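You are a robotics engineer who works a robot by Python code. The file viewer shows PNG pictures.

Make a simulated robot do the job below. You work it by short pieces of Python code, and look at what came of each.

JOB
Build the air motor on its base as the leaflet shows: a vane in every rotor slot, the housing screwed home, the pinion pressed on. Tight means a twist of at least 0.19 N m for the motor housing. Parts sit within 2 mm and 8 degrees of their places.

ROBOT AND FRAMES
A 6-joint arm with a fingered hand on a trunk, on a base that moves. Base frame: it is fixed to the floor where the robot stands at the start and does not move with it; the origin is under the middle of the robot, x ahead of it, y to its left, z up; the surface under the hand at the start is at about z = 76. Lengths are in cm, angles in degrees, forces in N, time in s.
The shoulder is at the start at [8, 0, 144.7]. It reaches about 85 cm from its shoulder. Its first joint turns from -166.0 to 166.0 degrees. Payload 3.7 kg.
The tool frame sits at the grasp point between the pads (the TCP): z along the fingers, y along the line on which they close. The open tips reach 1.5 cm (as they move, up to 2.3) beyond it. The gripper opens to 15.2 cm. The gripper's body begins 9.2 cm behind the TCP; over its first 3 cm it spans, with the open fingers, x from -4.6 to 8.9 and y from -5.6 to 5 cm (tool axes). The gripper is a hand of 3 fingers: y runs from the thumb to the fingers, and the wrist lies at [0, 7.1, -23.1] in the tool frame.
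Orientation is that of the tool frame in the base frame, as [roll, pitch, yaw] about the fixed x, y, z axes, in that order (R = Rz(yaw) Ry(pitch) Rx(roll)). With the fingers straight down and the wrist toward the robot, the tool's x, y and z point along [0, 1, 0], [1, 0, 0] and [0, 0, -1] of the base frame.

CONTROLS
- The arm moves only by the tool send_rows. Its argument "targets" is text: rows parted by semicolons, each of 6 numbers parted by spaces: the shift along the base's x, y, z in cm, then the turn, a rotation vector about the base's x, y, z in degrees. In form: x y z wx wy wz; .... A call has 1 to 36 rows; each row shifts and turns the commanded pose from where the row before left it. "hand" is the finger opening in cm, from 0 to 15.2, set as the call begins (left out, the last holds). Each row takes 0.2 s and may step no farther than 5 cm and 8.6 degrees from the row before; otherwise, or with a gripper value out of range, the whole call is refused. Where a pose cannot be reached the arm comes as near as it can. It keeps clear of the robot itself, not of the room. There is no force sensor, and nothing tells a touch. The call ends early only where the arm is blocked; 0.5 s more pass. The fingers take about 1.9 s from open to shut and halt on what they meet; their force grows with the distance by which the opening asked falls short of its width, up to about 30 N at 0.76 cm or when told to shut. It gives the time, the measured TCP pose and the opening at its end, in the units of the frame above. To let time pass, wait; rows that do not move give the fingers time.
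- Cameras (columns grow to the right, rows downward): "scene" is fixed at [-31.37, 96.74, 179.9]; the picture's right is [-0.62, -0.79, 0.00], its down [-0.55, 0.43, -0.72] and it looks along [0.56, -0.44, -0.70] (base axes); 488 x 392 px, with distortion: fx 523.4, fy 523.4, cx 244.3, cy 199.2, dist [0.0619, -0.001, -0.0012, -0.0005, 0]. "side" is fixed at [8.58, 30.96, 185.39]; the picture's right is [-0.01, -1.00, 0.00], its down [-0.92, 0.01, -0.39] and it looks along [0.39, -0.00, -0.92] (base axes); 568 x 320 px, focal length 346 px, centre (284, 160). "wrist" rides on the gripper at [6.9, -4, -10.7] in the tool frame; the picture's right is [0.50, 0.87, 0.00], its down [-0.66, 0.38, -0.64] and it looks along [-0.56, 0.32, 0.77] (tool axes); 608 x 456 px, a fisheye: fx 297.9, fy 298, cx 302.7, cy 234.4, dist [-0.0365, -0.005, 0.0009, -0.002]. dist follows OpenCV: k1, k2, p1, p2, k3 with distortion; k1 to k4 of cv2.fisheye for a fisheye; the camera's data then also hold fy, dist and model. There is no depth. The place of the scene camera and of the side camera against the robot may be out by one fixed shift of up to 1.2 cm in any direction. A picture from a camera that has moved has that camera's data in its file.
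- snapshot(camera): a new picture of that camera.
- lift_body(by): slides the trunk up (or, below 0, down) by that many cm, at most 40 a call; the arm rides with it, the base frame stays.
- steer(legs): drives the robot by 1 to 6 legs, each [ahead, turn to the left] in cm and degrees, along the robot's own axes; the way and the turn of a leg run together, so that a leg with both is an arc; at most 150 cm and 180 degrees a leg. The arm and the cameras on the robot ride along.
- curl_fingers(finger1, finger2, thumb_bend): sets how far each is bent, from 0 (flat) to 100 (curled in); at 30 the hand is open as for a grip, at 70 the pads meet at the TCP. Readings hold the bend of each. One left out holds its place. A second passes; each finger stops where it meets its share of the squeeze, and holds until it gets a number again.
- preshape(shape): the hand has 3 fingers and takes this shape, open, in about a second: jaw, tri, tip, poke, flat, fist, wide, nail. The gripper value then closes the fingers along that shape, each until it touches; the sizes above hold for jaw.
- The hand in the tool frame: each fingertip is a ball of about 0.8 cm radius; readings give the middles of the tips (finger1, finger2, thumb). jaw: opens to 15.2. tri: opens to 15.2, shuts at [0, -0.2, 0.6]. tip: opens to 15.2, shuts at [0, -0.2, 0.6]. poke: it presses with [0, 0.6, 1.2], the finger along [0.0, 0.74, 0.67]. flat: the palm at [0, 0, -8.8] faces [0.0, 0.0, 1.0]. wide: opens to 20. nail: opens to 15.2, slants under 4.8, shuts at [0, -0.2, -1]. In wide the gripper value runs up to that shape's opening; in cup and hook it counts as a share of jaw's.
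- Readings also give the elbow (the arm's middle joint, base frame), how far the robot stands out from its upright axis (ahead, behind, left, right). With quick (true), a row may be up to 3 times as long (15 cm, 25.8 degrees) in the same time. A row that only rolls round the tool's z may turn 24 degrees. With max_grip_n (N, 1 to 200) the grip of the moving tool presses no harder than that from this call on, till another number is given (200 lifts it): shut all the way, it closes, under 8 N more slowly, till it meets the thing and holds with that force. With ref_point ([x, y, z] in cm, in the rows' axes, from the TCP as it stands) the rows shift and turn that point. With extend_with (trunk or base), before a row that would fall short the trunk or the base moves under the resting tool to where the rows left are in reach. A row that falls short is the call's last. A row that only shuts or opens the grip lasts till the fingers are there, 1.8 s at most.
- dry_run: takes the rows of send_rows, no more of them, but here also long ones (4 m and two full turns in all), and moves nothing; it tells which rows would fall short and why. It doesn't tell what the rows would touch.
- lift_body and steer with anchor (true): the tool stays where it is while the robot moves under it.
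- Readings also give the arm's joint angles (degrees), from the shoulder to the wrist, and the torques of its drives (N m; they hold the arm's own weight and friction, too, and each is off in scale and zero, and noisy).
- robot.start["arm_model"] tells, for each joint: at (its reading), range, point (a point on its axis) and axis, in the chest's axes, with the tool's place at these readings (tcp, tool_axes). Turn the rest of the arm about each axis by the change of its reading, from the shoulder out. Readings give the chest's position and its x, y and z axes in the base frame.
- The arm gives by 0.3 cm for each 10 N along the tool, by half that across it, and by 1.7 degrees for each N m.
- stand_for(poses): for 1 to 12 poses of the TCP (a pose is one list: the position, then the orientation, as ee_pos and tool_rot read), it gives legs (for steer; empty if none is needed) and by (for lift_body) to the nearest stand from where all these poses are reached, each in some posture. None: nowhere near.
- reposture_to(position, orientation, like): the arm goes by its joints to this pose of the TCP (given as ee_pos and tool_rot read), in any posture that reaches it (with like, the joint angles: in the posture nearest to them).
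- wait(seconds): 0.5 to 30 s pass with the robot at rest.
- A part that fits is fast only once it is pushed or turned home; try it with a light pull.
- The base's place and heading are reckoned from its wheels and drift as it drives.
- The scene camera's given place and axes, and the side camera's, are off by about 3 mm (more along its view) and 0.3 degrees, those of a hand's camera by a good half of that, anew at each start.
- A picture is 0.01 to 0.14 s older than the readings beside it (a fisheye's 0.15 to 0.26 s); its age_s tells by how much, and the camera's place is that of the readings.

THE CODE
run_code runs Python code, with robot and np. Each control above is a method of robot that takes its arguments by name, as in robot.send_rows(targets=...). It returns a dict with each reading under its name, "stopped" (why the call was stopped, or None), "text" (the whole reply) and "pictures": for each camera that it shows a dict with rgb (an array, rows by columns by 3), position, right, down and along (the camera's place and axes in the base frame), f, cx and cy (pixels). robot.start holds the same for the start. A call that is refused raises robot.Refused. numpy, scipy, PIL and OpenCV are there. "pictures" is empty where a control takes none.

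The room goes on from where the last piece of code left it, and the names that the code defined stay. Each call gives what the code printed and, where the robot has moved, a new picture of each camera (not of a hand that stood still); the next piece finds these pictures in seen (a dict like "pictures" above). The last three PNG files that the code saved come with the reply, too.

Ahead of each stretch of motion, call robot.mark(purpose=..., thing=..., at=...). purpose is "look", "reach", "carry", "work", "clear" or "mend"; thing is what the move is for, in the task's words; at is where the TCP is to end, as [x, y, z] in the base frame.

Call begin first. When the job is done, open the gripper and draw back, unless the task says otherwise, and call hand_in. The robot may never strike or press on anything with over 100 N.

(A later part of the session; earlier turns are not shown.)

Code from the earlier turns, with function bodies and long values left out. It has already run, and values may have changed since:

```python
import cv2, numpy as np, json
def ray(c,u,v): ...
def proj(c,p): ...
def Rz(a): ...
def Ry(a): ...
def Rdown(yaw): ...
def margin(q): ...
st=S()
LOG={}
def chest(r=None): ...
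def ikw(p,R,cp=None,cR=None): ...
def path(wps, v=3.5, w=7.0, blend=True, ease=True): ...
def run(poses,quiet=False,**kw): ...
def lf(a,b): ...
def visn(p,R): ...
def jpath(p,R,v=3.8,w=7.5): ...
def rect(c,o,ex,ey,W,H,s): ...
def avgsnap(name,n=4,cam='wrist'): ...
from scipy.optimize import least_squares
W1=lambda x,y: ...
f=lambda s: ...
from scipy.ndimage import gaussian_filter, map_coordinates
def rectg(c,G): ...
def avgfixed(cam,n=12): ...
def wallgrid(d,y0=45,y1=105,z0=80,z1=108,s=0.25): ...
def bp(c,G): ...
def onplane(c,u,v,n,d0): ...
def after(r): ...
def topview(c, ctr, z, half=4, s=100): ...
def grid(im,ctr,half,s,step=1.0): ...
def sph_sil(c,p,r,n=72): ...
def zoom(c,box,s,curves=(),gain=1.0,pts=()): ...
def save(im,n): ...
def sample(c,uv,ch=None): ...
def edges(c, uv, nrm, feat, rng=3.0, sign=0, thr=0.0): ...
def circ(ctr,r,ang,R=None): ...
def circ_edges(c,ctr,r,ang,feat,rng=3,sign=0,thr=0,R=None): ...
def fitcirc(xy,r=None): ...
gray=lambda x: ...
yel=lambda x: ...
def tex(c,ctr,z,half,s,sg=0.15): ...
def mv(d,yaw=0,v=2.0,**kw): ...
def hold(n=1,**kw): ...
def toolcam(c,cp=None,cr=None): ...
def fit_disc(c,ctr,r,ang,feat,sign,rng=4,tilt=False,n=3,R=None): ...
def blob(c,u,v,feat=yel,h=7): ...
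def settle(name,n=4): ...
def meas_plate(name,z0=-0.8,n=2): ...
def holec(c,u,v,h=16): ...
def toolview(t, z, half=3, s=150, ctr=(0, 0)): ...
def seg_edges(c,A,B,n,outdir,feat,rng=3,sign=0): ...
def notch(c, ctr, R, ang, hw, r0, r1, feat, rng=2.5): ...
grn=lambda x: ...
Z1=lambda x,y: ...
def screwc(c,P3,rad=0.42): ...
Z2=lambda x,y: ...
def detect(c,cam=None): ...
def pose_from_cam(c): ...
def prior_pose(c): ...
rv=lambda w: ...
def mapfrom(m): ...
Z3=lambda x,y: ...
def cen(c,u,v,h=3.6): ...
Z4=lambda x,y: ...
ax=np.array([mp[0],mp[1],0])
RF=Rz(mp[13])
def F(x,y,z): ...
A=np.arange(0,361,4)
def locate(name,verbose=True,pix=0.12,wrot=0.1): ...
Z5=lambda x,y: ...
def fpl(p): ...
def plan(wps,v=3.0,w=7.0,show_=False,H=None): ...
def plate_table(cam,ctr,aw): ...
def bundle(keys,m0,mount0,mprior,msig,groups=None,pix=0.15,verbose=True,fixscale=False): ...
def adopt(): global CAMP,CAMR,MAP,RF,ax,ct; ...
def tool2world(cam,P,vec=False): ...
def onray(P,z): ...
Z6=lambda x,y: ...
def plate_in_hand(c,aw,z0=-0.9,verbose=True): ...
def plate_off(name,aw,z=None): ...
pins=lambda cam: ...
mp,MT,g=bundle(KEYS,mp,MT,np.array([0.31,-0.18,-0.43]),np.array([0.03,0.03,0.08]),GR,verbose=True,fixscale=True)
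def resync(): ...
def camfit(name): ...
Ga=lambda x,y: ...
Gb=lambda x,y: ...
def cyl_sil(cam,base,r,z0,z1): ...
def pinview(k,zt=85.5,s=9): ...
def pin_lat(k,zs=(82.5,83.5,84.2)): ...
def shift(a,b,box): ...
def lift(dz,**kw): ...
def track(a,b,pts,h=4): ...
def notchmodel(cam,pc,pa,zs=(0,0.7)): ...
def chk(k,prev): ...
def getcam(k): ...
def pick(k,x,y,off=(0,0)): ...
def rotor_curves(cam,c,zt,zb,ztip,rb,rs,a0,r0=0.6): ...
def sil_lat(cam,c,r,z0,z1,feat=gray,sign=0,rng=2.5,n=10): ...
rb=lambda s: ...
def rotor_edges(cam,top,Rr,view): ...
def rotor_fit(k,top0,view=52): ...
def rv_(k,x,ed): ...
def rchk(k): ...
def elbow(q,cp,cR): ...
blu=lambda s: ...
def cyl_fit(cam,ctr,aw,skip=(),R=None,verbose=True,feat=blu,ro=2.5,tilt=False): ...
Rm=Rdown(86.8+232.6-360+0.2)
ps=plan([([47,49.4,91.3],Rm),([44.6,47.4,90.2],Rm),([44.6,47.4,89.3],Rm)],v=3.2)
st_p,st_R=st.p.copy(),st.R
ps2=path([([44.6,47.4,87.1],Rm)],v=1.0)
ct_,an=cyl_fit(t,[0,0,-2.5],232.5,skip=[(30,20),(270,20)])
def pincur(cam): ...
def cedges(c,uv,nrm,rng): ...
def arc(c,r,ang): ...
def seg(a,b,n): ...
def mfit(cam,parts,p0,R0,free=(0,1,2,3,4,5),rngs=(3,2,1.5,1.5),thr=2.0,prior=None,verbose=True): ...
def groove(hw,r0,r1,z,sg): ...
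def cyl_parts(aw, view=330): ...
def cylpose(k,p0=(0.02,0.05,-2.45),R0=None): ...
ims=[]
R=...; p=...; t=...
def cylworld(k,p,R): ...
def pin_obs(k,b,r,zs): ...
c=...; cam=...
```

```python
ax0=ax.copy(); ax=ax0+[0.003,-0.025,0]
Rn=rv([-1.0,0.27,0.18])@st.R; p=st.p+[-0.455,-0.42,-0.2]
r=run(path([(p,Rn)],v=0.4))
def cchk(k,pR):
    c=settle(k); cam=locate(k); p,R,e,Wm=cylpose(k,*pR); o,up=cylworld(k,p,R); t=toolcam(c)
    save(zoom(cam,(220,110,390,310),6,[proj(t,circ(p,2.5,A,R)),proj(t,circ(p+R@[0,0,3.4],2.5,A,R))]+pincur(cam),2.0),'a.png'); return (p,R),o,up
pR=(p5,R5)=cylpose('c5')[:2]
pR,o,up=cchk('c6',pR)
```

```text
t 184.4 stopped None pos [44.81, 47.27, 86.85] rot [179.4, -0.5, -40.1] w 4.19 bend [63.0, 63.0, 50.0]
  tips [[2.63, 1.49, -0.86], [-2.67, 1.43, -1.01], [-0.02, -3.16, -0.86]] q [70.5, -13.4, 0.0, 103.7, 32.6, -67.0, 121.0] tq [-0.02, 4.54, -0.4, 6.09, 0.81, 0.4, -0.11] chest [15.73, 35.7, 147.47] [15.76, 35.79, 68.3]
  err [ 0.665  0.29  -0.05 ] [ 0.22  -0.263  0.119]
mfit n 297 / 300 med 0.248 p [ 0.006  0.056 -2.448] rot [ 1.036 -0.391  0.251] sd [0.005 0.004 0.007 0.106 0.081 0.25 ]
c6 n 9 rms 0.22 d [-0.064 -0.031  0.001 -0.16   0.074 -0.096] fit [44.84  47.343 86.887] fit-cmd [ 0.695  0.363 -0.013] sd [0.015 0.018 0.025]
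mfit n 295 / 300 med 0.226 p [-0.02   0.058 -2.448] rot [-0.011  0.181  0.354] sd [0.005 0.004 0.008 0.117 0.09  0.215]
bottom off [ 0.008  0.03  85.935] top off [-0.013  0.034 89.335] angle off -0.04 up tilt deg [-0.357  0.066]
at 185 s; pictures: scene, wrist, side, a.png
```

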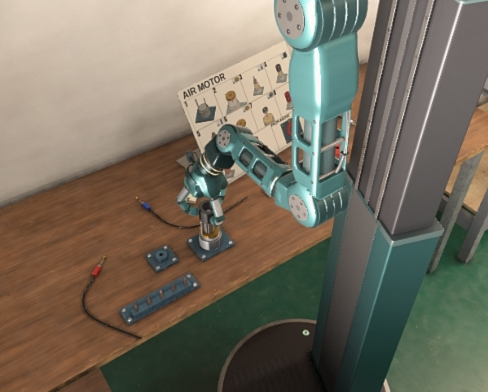

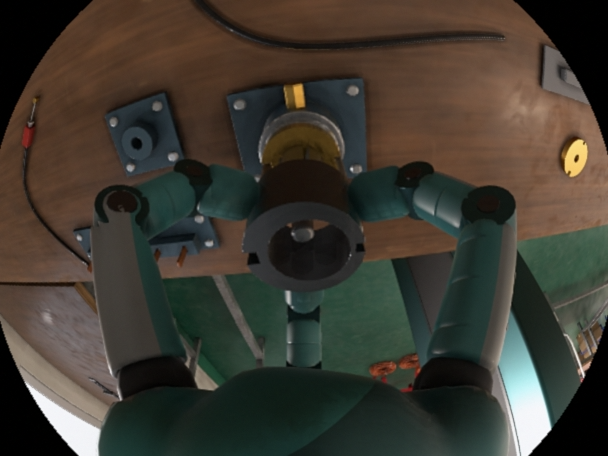

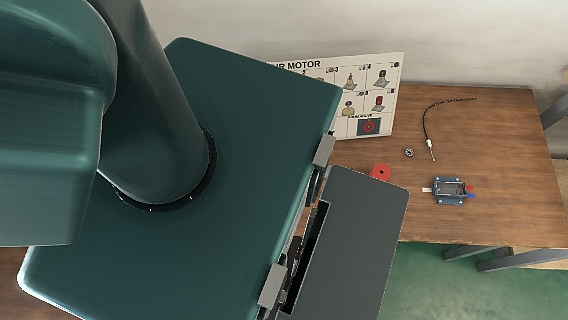

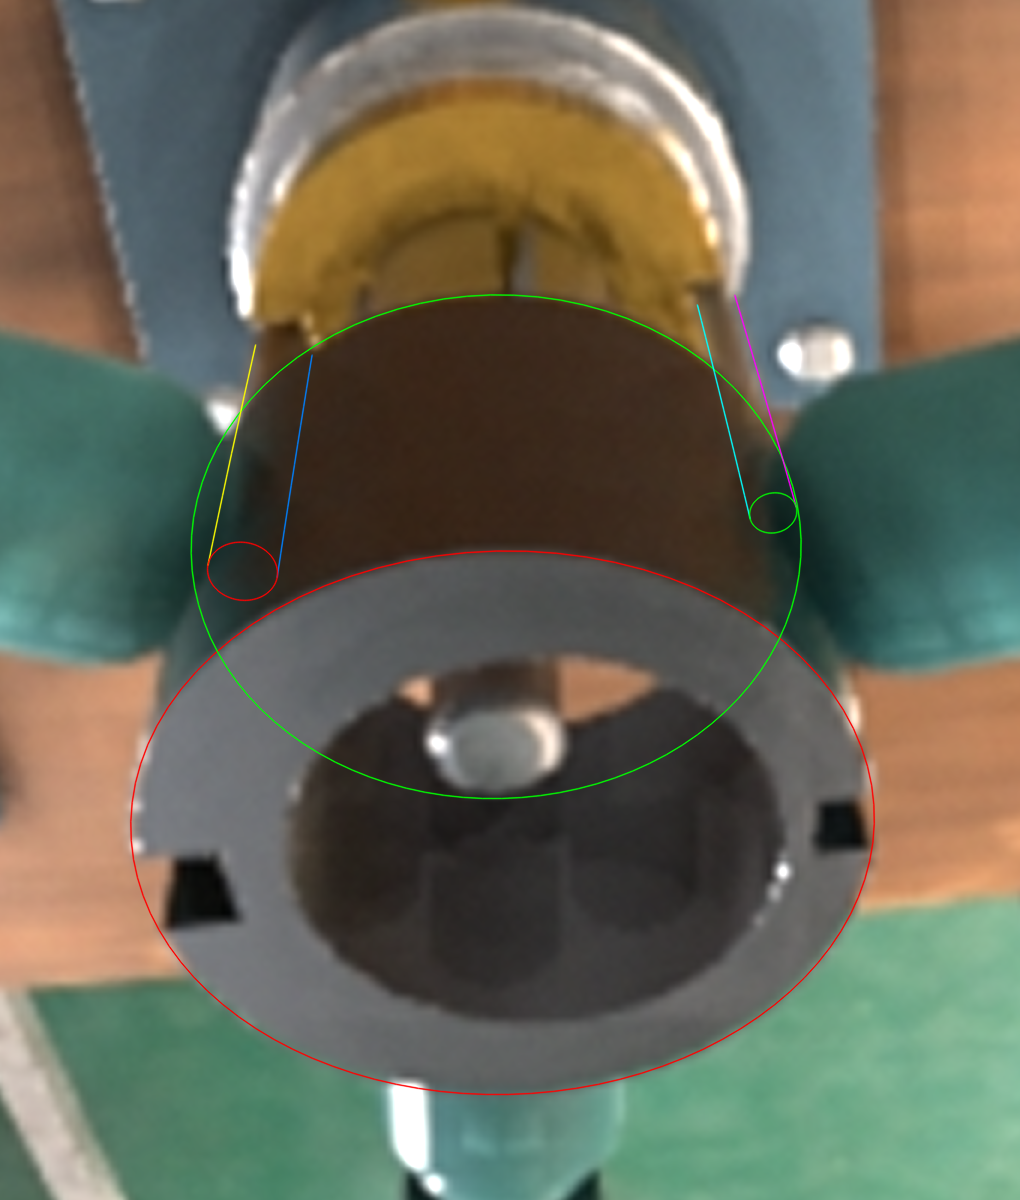

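```python
p=st.p+[0,-0.02,0]
r=run([(p+[0,0,-0.2],st.R),(p+[0,0,-0.45],st.R),(p+[0,0,-0.65],st.R)])
pR,o,up=cchk('c7',pR)
def gshift(a,b): print('wide',shift(a,b,(244,248,264,268)),'narrow',shift(a,b,(351,239,369,256)))
gshift('c6','c7')
```

```text
t 186.0 stopped None pos [44.7, 47.32, 86.36] rot [179.4, -0.5, -40.0] w 4.2 bend [63.0, 63.0, 50.0]
  tips [[2.67, 1.51, -1.03], [-2.67, 1.43, -1.01], [-0.02, -3.16, -0.86]] q [70.6, -13.3, 0.0, 102.3, 33.0, -66.0, 120.1] tq [0.1, 3.55, -0.3, 5.87, 0.45, 0.51, -0.15] chest [15.63, 35.68, 147.44] [15.76, 35.79, 68.3]
  err [0.555 0.36  0.11 ] [ 0.22  -0.262  0.219]
c7 n 9 rms 0.31 d [-0.092  0.001  0.002 -0.429 -0.057 -0.025] fit [44.785 47.332 86.345] fit-cmd [0.64  0.372 0.095] sd [0.014 0.021 0.036]
mfit n 289 / 300 med 0.214 p [-0.036  0.044 -2.468] rot [-0.314  0.273 -0.255] sd [0.005 0.003 0.007 0.1   0.081 0.342]
bottom off [-0.048  0.012 85.413] top off [-0.076  0.056 88.812] angle off 0.24 up tilt deg [-0.474  0.744]
wide [-0.32  0.27] narrow [-0.35  0.81]
at 186 s; pictures: scene, wrist, side, a.png
```

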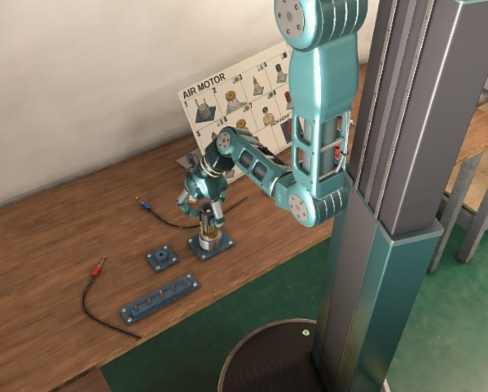

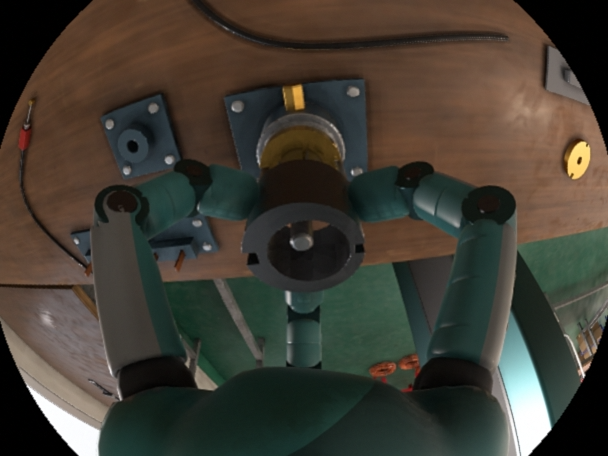

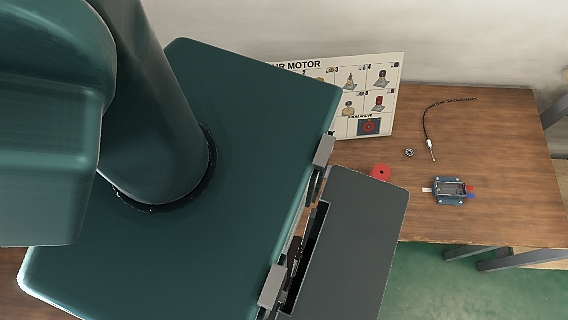

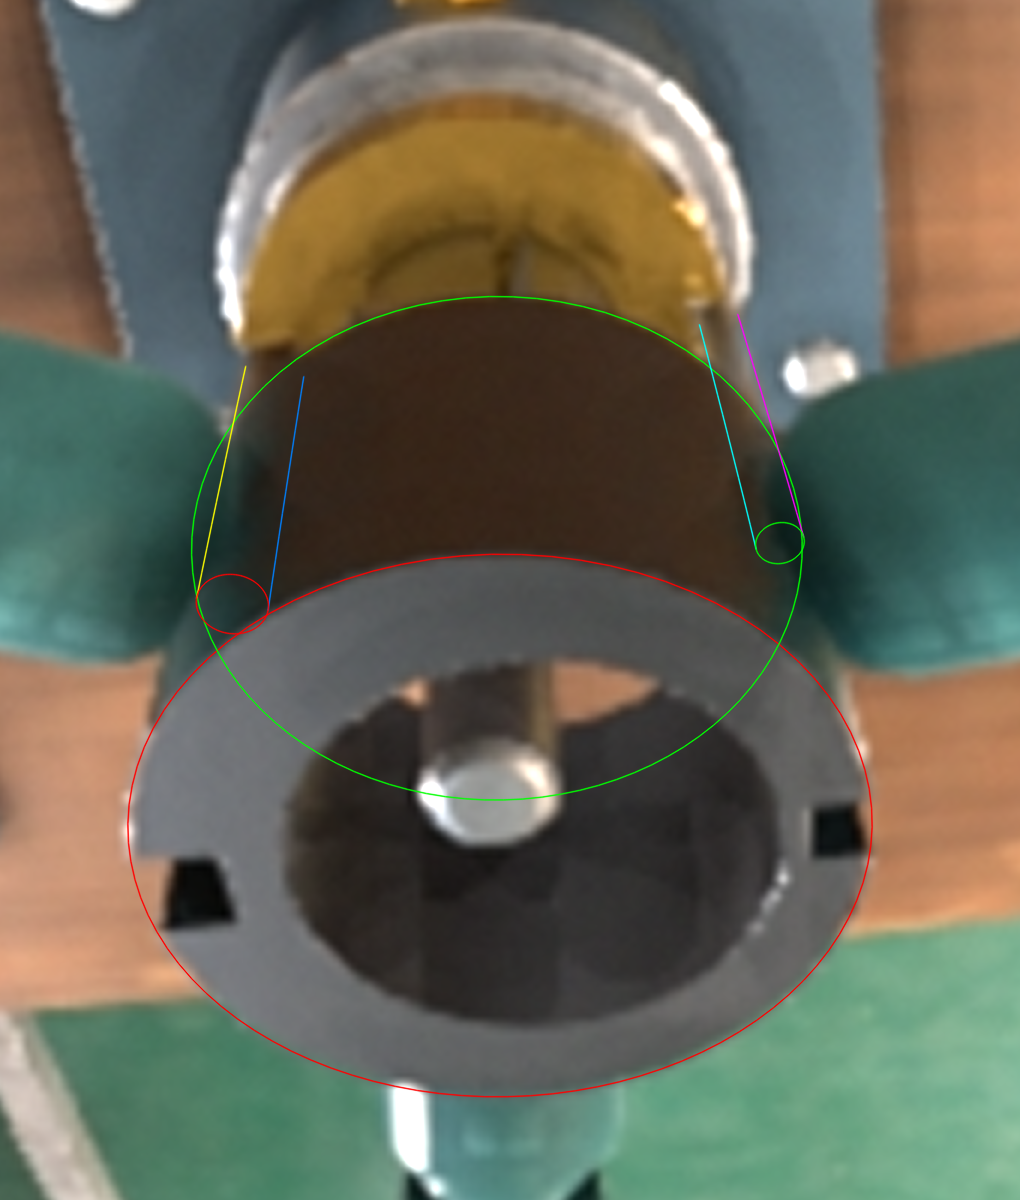

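```python
p=st.p+[0.06,0.0,0]
r=run([(p,st.R),(p+[0,0,-0.15],st.R)])
pR,o,up=cchk('c8',pR)
gshift('c6','c8')
```

```text
t 187.4 stopped None pos [44.74, 47.41, 86.18] rot [179.3, -0.5, -40.2] w 4.24 bend [63.0, 63.0, 50.0]
  tips [[2.59, 1.58, -0.94], [-2.67, 1.43, -1.01], [-0.02, -3.16, -0.86]] q [70.5, -13.3, 0.0, 101.8, 33.0, -65.6, 119.9] tq [0.83, 4.95, -0.19, 6.11, 0.67, 0.6, -0.28] chest [15.66, 35.66, 147.44] [15.76, 35.79, 68.3]
  err [0.535 0.45  0.08 ] [ 0.143 -0.198  0.018]
c8 n 8 rms 0.25 d [-0.132 -0.15  -0.155  0.045 -0.054 -0.005] fit [44.756 47.299 85.982] fit-cmd [ 0.551  0.339 -0.118] sd [0.014 0.018 0.027]
mfit n 291 / 300 med 0.219 p [-0.026  0.063 -2.45 ] rot [ 0.356 -0.295  0.054] sd [0.005 0.004 0.007 0.101 0.09  0.22 ]
bottom off [-0.081 -0.006 85.032] top off [-0.11  -0.018 88.432] angle off 0.1 up tilt deg [-0.485 -0.204]
wide [-0.06  0.21] narrow [0.04 0.24]
at 188 s; pictures: scene, wrist, side, a.png
```

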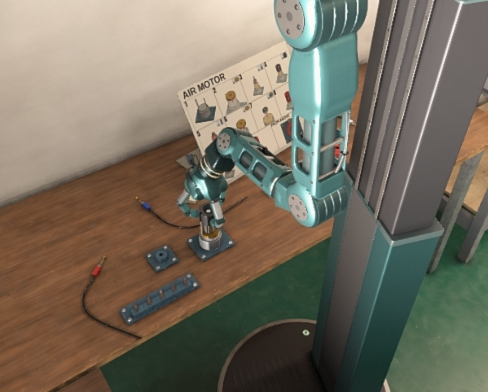

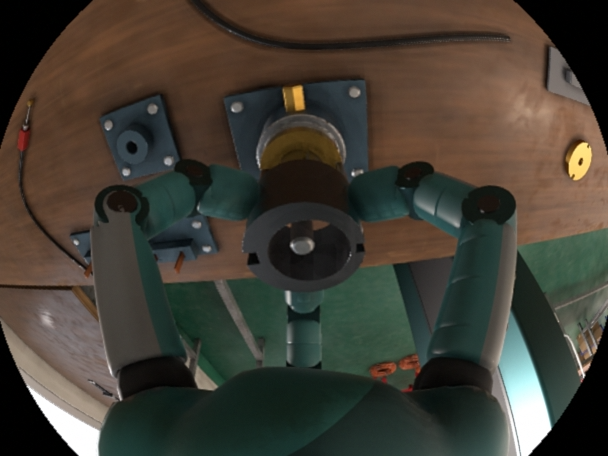

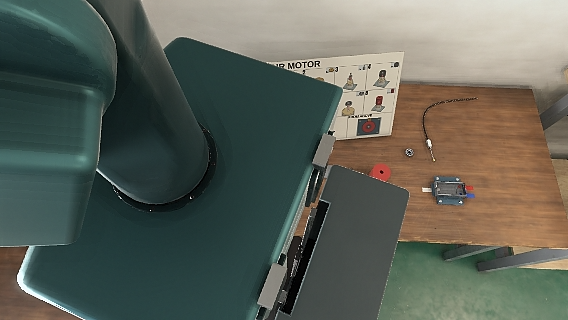

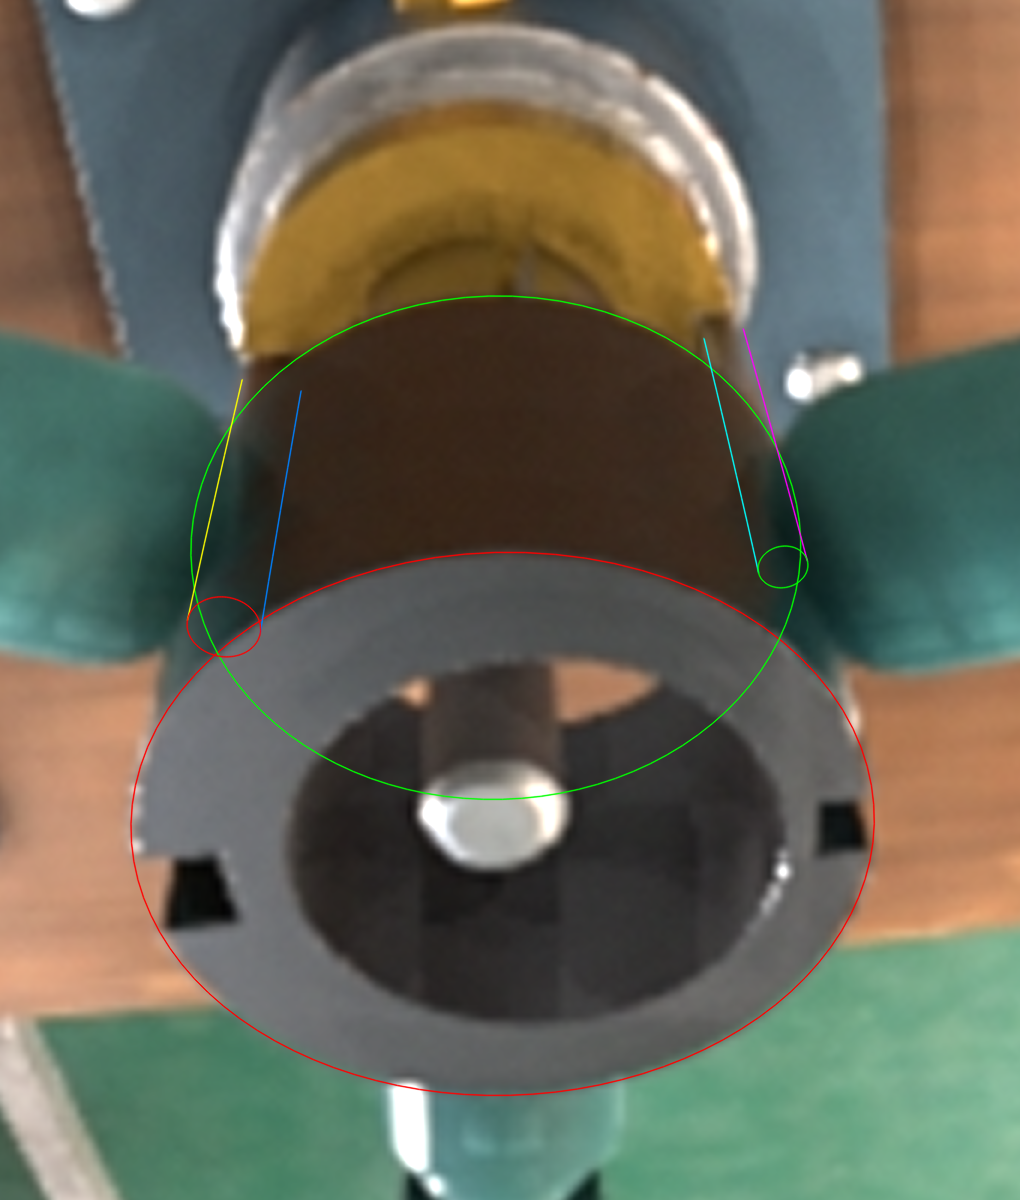

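```python
p=st.p+[0.02,0.03,0]; Rn=rv([0,0.3,0])@st.R
r=run([(p+[0,0,-0.2],Rn),(p+[0,0,-0.4],Rn),(p+[0,0,-0.6],Rn)])
pR,o,up=cchk('c9',pR)
gshift('c6','c9')
```

```text
t 189.0 stopped None pos [44.81, 47.36, 85.44] rot [178.8, -0.5, -40.2] w 4.21 bend [63.0, 63.0, 50.0]
  tips [[2.57, 1.53, -1.03], [-2.67, 1.43, -1.01], [-0.04, -2.97, -0.92]] q [69.7, -12.8, 0.0, 100.2, 32.5, -64.4, 120.3] tq [-0.31, 5.44, -0.43, 6.27, 1.32, 0.91, -0.23] chest [15.6, 35.72, 147.4] [15.76, 35.79, 68.3]
  err [ 0.585  0.37  -0.06 ] [-0.239 -0.175  0.015]
c9 n 8 rms 0.21 d [-0.099 -0.036 -0.079  0.025  0.002 -0.08 ] fit [44.822 47.393 85.401] fit-cmd [ 0.597  0.403 -0.099] sd [0.013 0.015 0.026]
mfit n 291 / 300 med 0.193 p [-0.033  0.078 -2.469] rot [-0.611  0.308  0.118] sd [0.005 0.003 0.007 0.098 0.093 0.218]
bottom off [-0.046  0.034 84.472] top off [-0.042  0.089 87.871] angle off -0.08 up tilt deg [0.06  0.924]
wide [0.2  0.37] narrow [0.57 1.24]
at 190 s; pictures: scene, wrist, side, a.png
```

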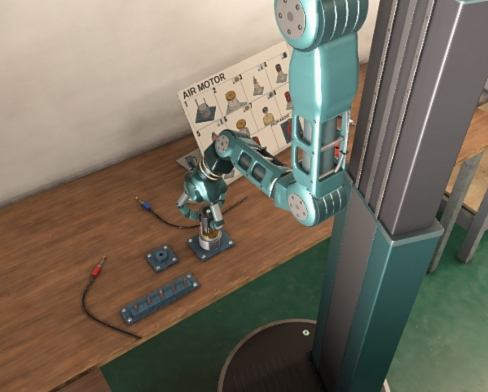

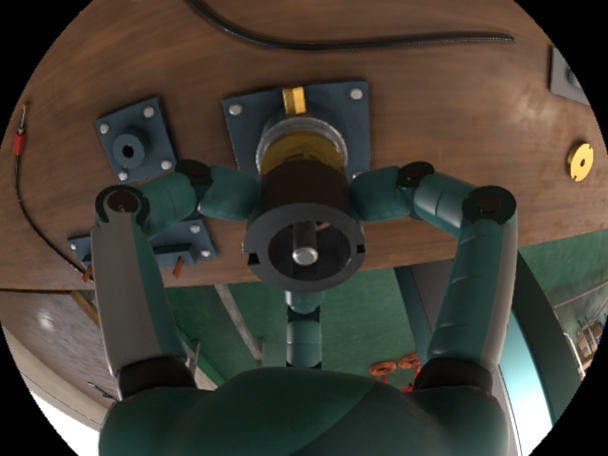

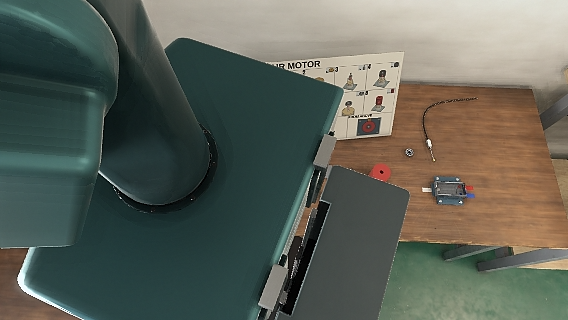

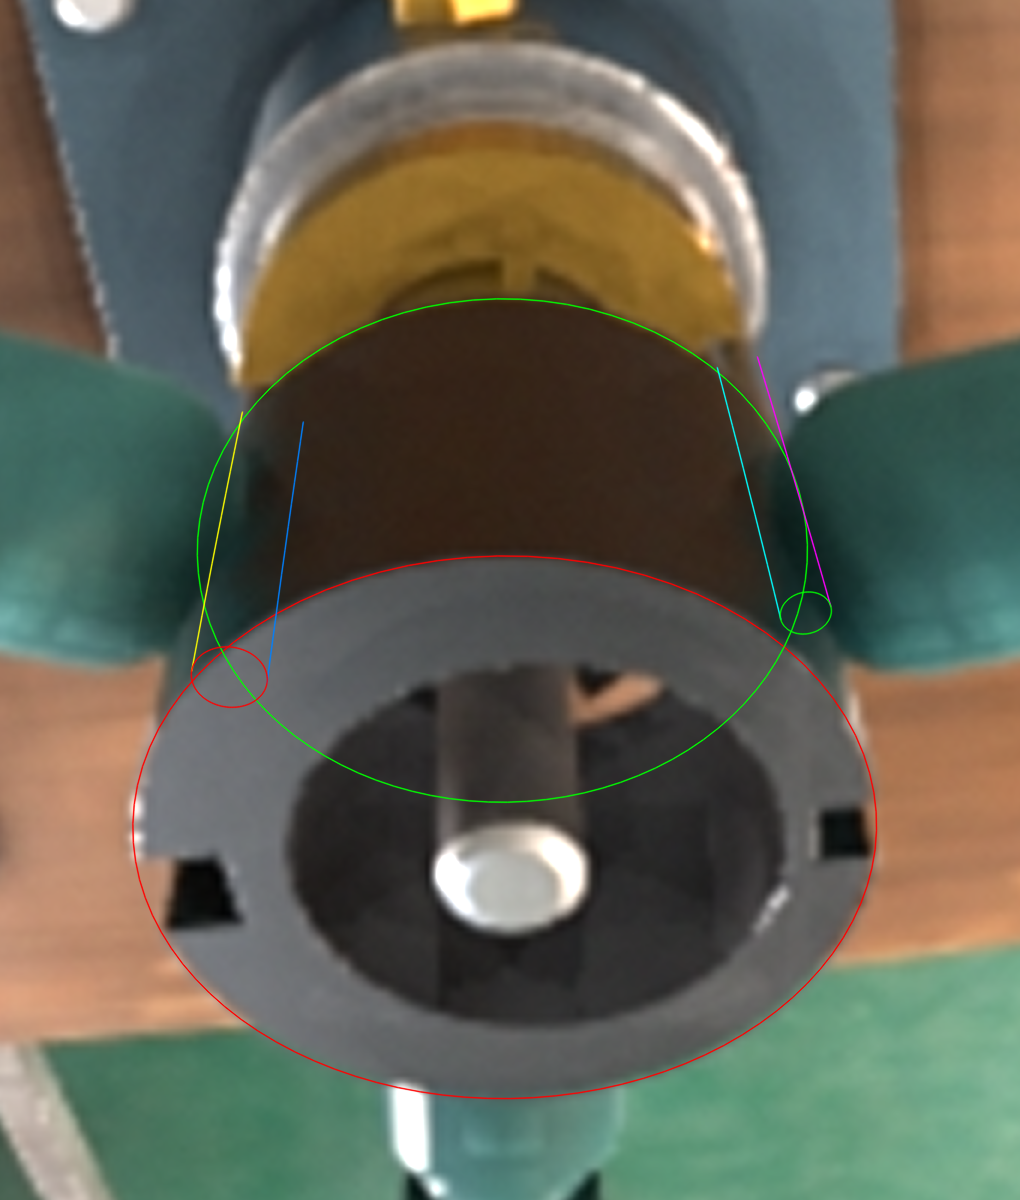

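```python
p=st.p+[-0.02,-0.05,0]; Rn=rv([0.4,0,0])@st.R
r=run(path([(p+[0,0,-0.4],Rn),(p+[0,0,-2.95],Rn)],v=0.45))
pR,o,up=cchk('c10',pR)
gshift('c6','c10')
```

```text
t 191.6 stopped None pos [44.8, 47.34, 82.55] rot [179.3, 0.1, -40.5] w 4.21 bend [63.0, 63.0, 50.0]
  tips [[2.59, 1.58, -0.9], [-2.67, 1.43, -1.01], [-0.04, -2.97, -0.92]] q [70.9, -11.6, 0.0, 92.6, 35.4, -59.9, 115.4] tq [0.46, 6.5, -0.23, 6.07, 0.32, 0.98, -0.46] chest [15.6, 35.74, 147.37] [15.76, 35.79, 68.3]
  err [0.595 0.4   0.   ] [ 0.13  -0.04  -0.284]
c10 n 6 rms 0.19 d [-0.086 -0.047 -0.06   0.057 -0.001 -0.015] fit [44.82  47.339 82.529] fit-cmd [ 0.615  0.399 -0.021] sd [0.01  0.012 0.018]
mfit n 276 / 300 med 0.386 p [ 0.023  0.039 -2.538] rot [1.589 0.853 0.433] sd [0.006 0.005 0.009 0.148 0.11  0.29 ]
bottom off [ 0.117  0.025 81.668] top off [ 0.031 -0.006 85.067] angle off -0.64 up tilt deg [-1.456 -0.53 ]
wide [-2.1  -4.22] narrow [ 0.71 -4.37]
at 192 s; pictures: scene, wrist, side, a.png
```

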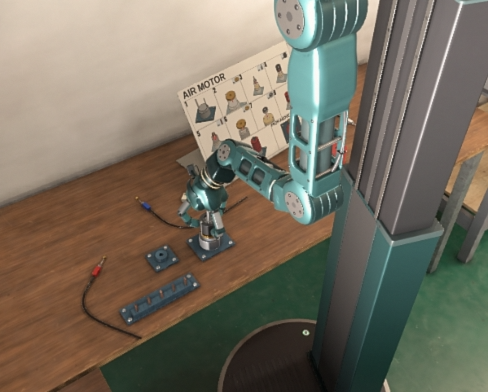

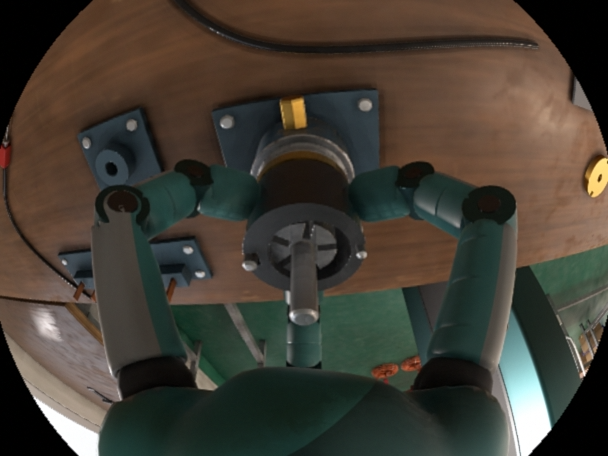

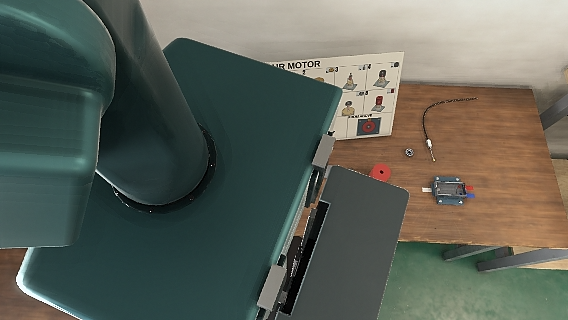

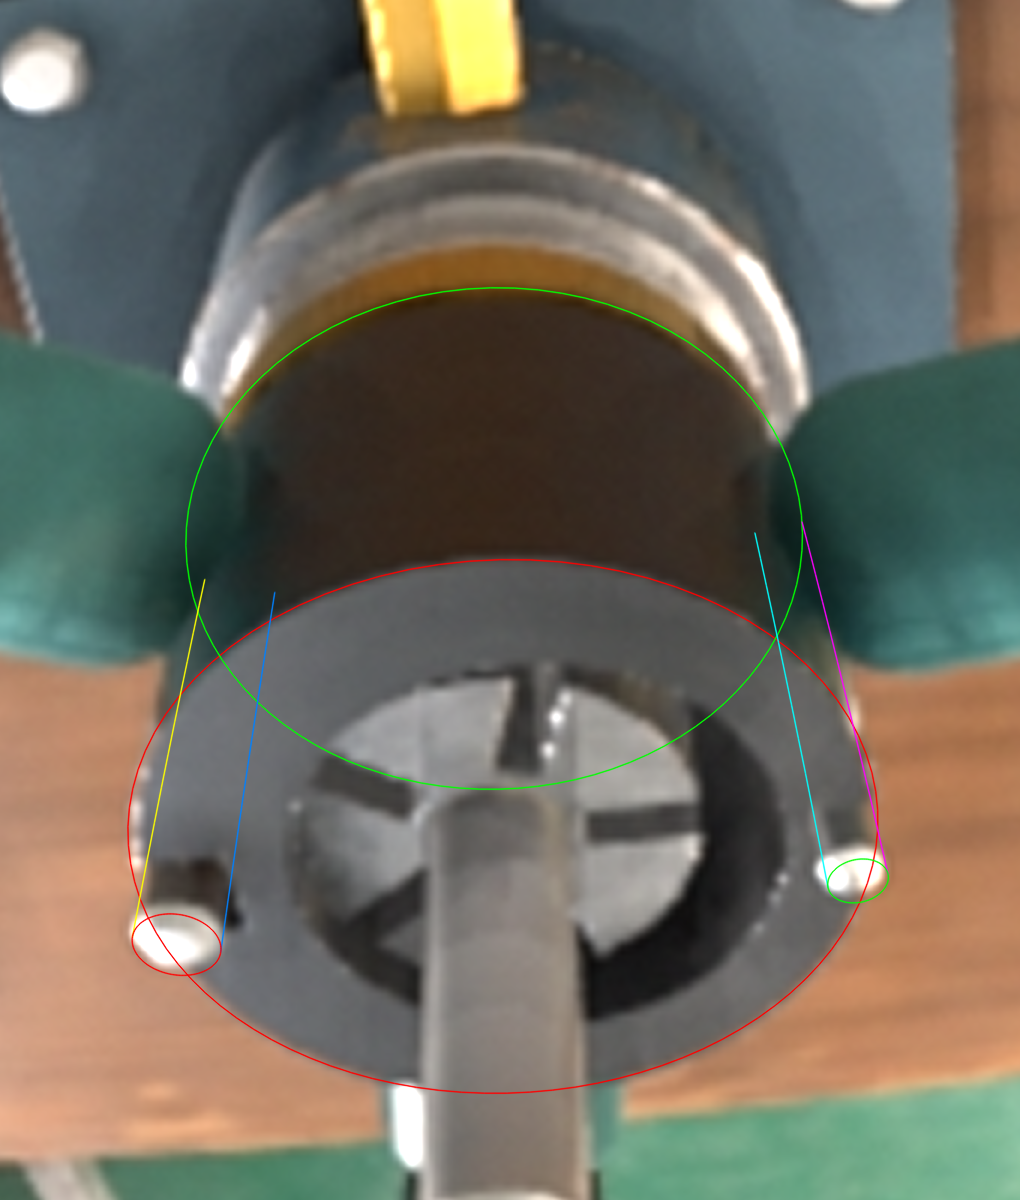

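```python
cp,cR=chest(); hd=np.array([np.cos(np.radians(68.3)),np.sin(np.radians(68.3)),0])
for back in (0,6,10,14,18):
    c2=cp-back*hd; c2[2]=148
    print('back',back,'D',np.linalg.norm((c2+cR@[8,0,0]-ax)[:2]).round(1))
    for z in (87.3,88.9):
        print('  z',z,[(y,round(margin(ikw(F(0,0,z)+1.0*(Rz(y+30)@[1,0,0]),Rdown(y),c2,cR)))) for y in (-123,-51,21,57,93,129,165)])
    print('  rack',[[round(margin(ikw([37.3,y,78.5],Rdown(yw),c2,cR))) for y in (60.3,63.5,66.7,70,73.2)] for yw in (-33,147)])
rk=np.array([37.4,66.7,78.5]); ims=[]
for k,c in LOG.items():
    if 'cam' not in c: continue
    cam=c['cam']; u=proj(cam,rk); d=np.linalg.norm(cam['position']-rk)
    if 20<u[0]<590 and 20<u[1]<430 and d<32: print(k,np.round(u),round(d,1),np.round(cam['position'],1))
```

```text
back 0 D 26.6
  z 87.3 [(-123, 44), (-51, 40), (21, 10), (57, -6), (93, -13), (129, -11), (165, 2)]
  z 88.9 [(-123, 40), (-51, 39), (21, 7), (57, -9), (93, -17), (129, -14), (165, 0)]
  rack [[27, 16, 5, -3, -5], [9, 11, 16, -99, -99]]
back 6 D 30.1
  z 87.3 [(-123, 42), (-51, 26), (21, 17), (57, 0), (93, -10), (129, -10), (165, 0)]
  z 88.9 [(-123, 39), (-51, 24), (21, 14), (57, -3), (93, -14), (129, -14), (165, -3)]
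  rack [[15, 6, -2, -8, -1], [14, -99, -99, -99, -99]]
back 10 D 32.8
  z 87.3 [(-123, 39), (-51, 17), (21, 21), (57, 4), (93, -7), (129, -9), (165, 0)]
  z 88.9 [(-123, 37), (-51, 16), (21, 18), (57, 1), (93, -11), (129, -12), (165, -4)]
  rack [[9, 2, -5, -5, 4], [-99, -99, -99, -99, -99]]
back 14 D 35.8
  z 87.3 [(-123, 38), (-51, 10), (21, 26), (57, 8), (93, -2), (129, -5), (165, 1)]
  z 88.9 [(-123, 35), (-51, 9), (21, 23), (57, 5), (93, -6), (129, -9), (165, -3)]
  rack [[5, -1, -7, -99, -99], [-99, -99, -99, -99, -99]]
back 18 D 39.0
  z 87.3 [(-123, 37), (-51, 4), (21, 30), (57, 14), (93, 5), (129, 2), (165, 4)]
  z 88.9 [(-123, 34), (-51, 4), (21, 27), (57, 10), (93, 0), (129, -4), (165, 0)]
  rack [[2, -3, -99, -99, -99], [-99, -99, -99, -99, -99]]
m2 [543.  93.] 27.3 [36.7 47.3 97.7]
m3 [553.  96.] 26.6 [36.9 47.1 96.6]
m4 [562. 105.] 25.8 [36.8 47.1 95.3]
m5 [562. 106.] 25.8 [36.8 47.1 95.2]
m7 [549.  98.] 26.9 [36.8 47.2 96.9]
e4 [492. 298.] 21.3 [24.4 53.2 88.6]
h1 [64. 51.] 25.9 [50.1 53.5 96.9]
h2 [64. 52.] 25.4 [49.9 53.9 96.6]
h3 [62. 52.] 25.3 [49.9 53.8 96.3]
h4 [59. 53.] 25.1 [49.9 53.9 96.1]
h5 [57. 53.] 25.0 [49.9 53.9 95.9]
h6 [55. 54.] 24.9 [49.9 53.8 95.7]
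h7 [54. 53.] 24.7 [49.8 53.8 95.5]
h8 [52. 55.] 24.5 [49.8 53.9 95.2]
h9 [20. 68.] 22.2 [49.8 53.8 91.7]
r1 [125. 198.] 22.1 [53.2 66.6 93.9]
r2 [122. 200.] 21.6 [53.1 66.5 93.4]
r3 [127. 197.] 22.0 [53.1 66.7 94. ]
r4 [73. 47.] 26.5 [49.9 53.8 98. ]
r5 [69. 48.] 26.2 [50.  53.8 97.4]
r6 [65. 49.] 25.8 [49.9 53.7 97. ]
c7 [128. 259.] 32.0 [52.9 46.1 97.4]
c8 [128. 260.] 31.9 [52.8 45.9 97.1]
c9 [126. 265.] 31.4 [53.  46.1 96.4]
c10 [117. 285.] 30.1 [53.  45.9 93.5]
at 192 s; pictures: none, as the robot has not moved
```

```python
ims=[]
for k in ['r1','h1','m4','e4']:
    cam=getcam(k); u=proj(cam,[37.2,62.5,78.5]); box=(int(u[0])-70,int(u[1])-70,int(u[0])+70,int(u[1])+70)
    kc=np.array([mp[8],mp[9],0]); pts=np.array([kc+RF@[-0.6,yy,0]+[0,0,z] for yy in (-6.4,-3.2,0) for z in (77,78,79,80)])
    ims.append(zoom(cam,box,5,(),1.6,pts=[proj(cam,pts)]))
save(np.vstack([np.hstack(ims[:2]),np.hstack(ims[2:])]),'a.png')
save(zoom(LOG['c10'],(40,220,230,330),7,(),1.8),'b.png')
```

```text
at 192 s; pictures: a.png, b.png
```

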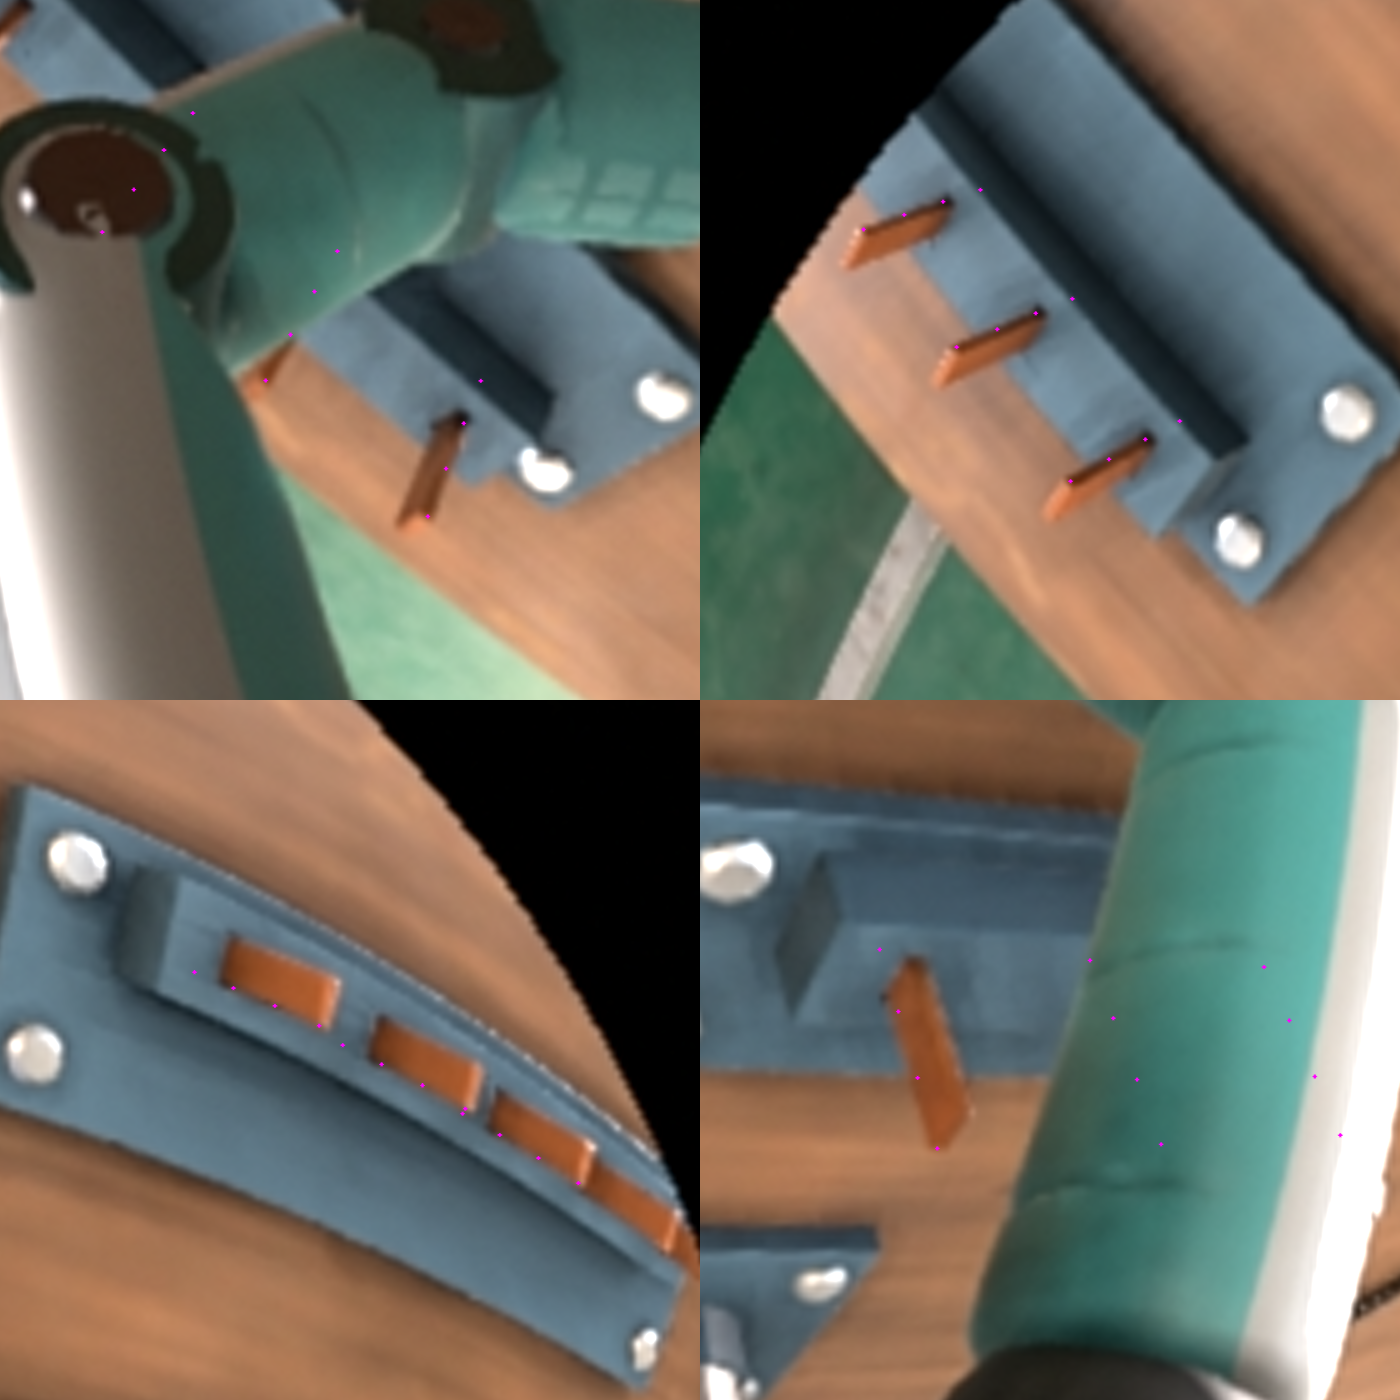

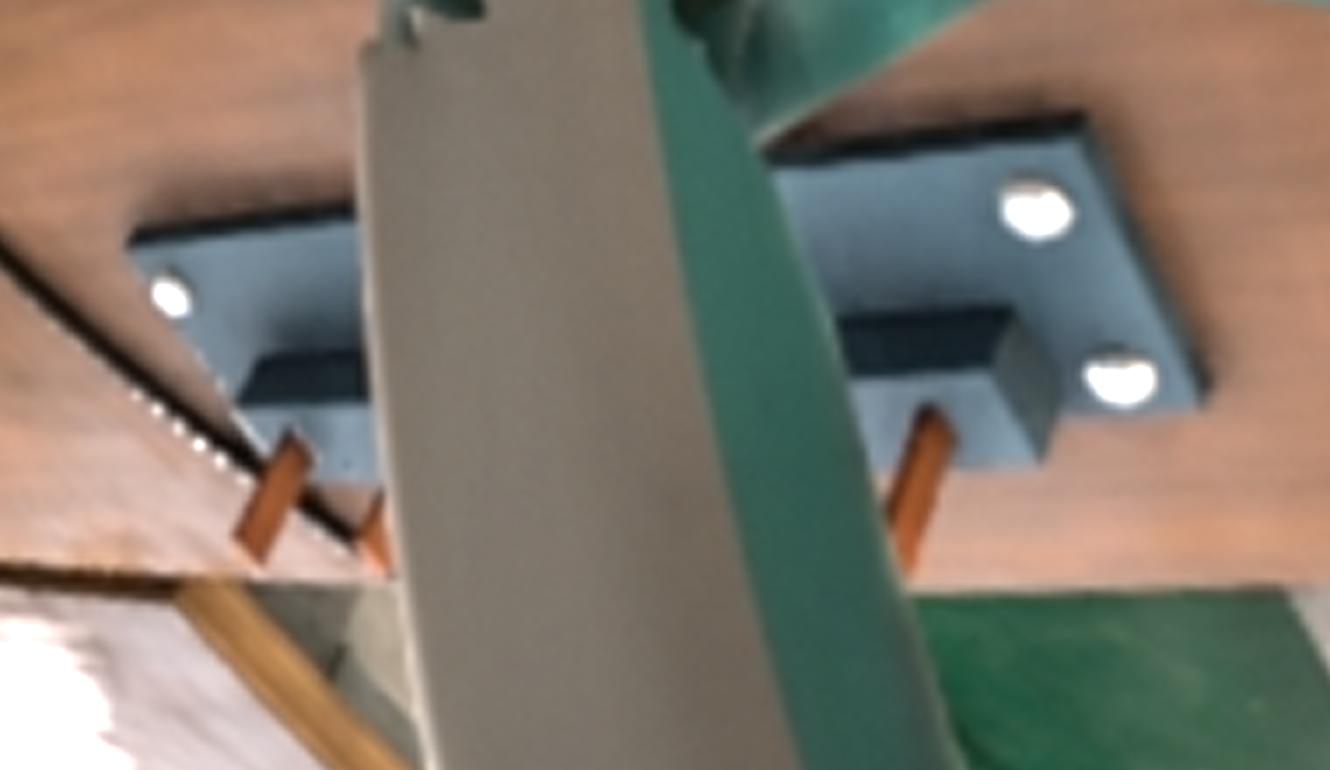

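```python
kc=np.array([mp[8],mp[9],0]); RK=Rz(mp[15])
def boxcur(cam,c,R,w,t,z0,z1):
    q=np.array([[w/2,t/2],[-w/2,t/2],[-w/2,-t/2],[w/2,-t/2],[w/2,t/2]])
    W=lambda z:np.c_[q,np.full(5,z)]@R.T+c
    return [proj(cam,W(z1)),proj(cam,W(z0))]+[proj(cam,np.array([W(z0)[i],W(z1)[i]])) for i in range(4)]
ims=[]
for k in ['r1','h1','m4','e4']:
    cam=getcam(k); c_=kc+RK@[-0.97,-6.4,0]; u=proj(cam,c_+[0,0,79]); box=(int(u[0])-24,int(u[1])-24,int(u[0])+24,int(u[1])+24)
    ims.append(zoom(cam,box,14,boxcur(cam,c_,RK,0.72,0.24,77.8,80.0),1.6))
save(np.vstack([np.hstack(ims[:2]),np.hstack(ims[2:])]),'a.png')
PP=np.array([0.455,-0.263,0.6])
def Rpin(th,lam): return Rz(th)@Ry(lam)@Rz(-th)@Rdown(th-30)
def ppose(P,th,lam): R=Rpin(th,lam); return np.array(P,float)-R@PP,R
for lam in (0,5,8,11):
    print('lean',lam,[[round(margin(ikw(*ppose(kc+RK@[-0.97,yy,0]+[0,0,z],-3.2,lam)))) for yy in (-6.4,-3.2,0,3.2,6.4)] for z in (79.5,83)],[round(margin(ikw(*ppose(F(0,0,z)+Rz(th)@[1.05,0,0],th,lam)))) for th in (-3,-21,-35) for z in (86,89)])
    print([np.round(ikw(*ppose(kc+RK@[-0.97,yy,0]+[0,0,79.5],-3.2,lam))) for yy in (-6.4,6.4)])
```

```text
lean 0 [[20, 9, 0, -6, -4], [17, 7, -1, -7, -4]] [43, 38, 40, 37, 21, 18]
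[array([ 28., -17.,   0.,  91.,  18., -37., 152.]), array([   9.,    0.,    0.,   75.,   -3.,  -35., -176.])]
lean 5 [[24, 15, 7, 1, -5], [21, 12, 5, -1, -6]] [38, 33, 39, 35, 22, 20]
[array([ 33., -14.,   0.,  90.,  24., -43., 148.]), array([ 13.,   2.,   0.,  74.,   7., -38., 177.])]
lean 8 [[26, 18, 10, 4, -1], [22, 14, 7, 2, -3]] [36, 30, 38, 34, 23, 20]
[array([ 35., -13.,   0.,  89.,  26., -47., 146.]), array([ 15.,   3.,   0.,  72.,  12., -40., 173.])]
lean 11 [[27, 20, 13, 7, 2], [23, 16, 9, 4, -1]] [33, 28, 37, 34, 23, 20]
[array([ 37., -11.,   0.,  87.,  28., -50., 145.]), array([ 17.,   4.,   0.,  71.,  16., -42., 170.])]
at 192 s; pictures: a.png
```

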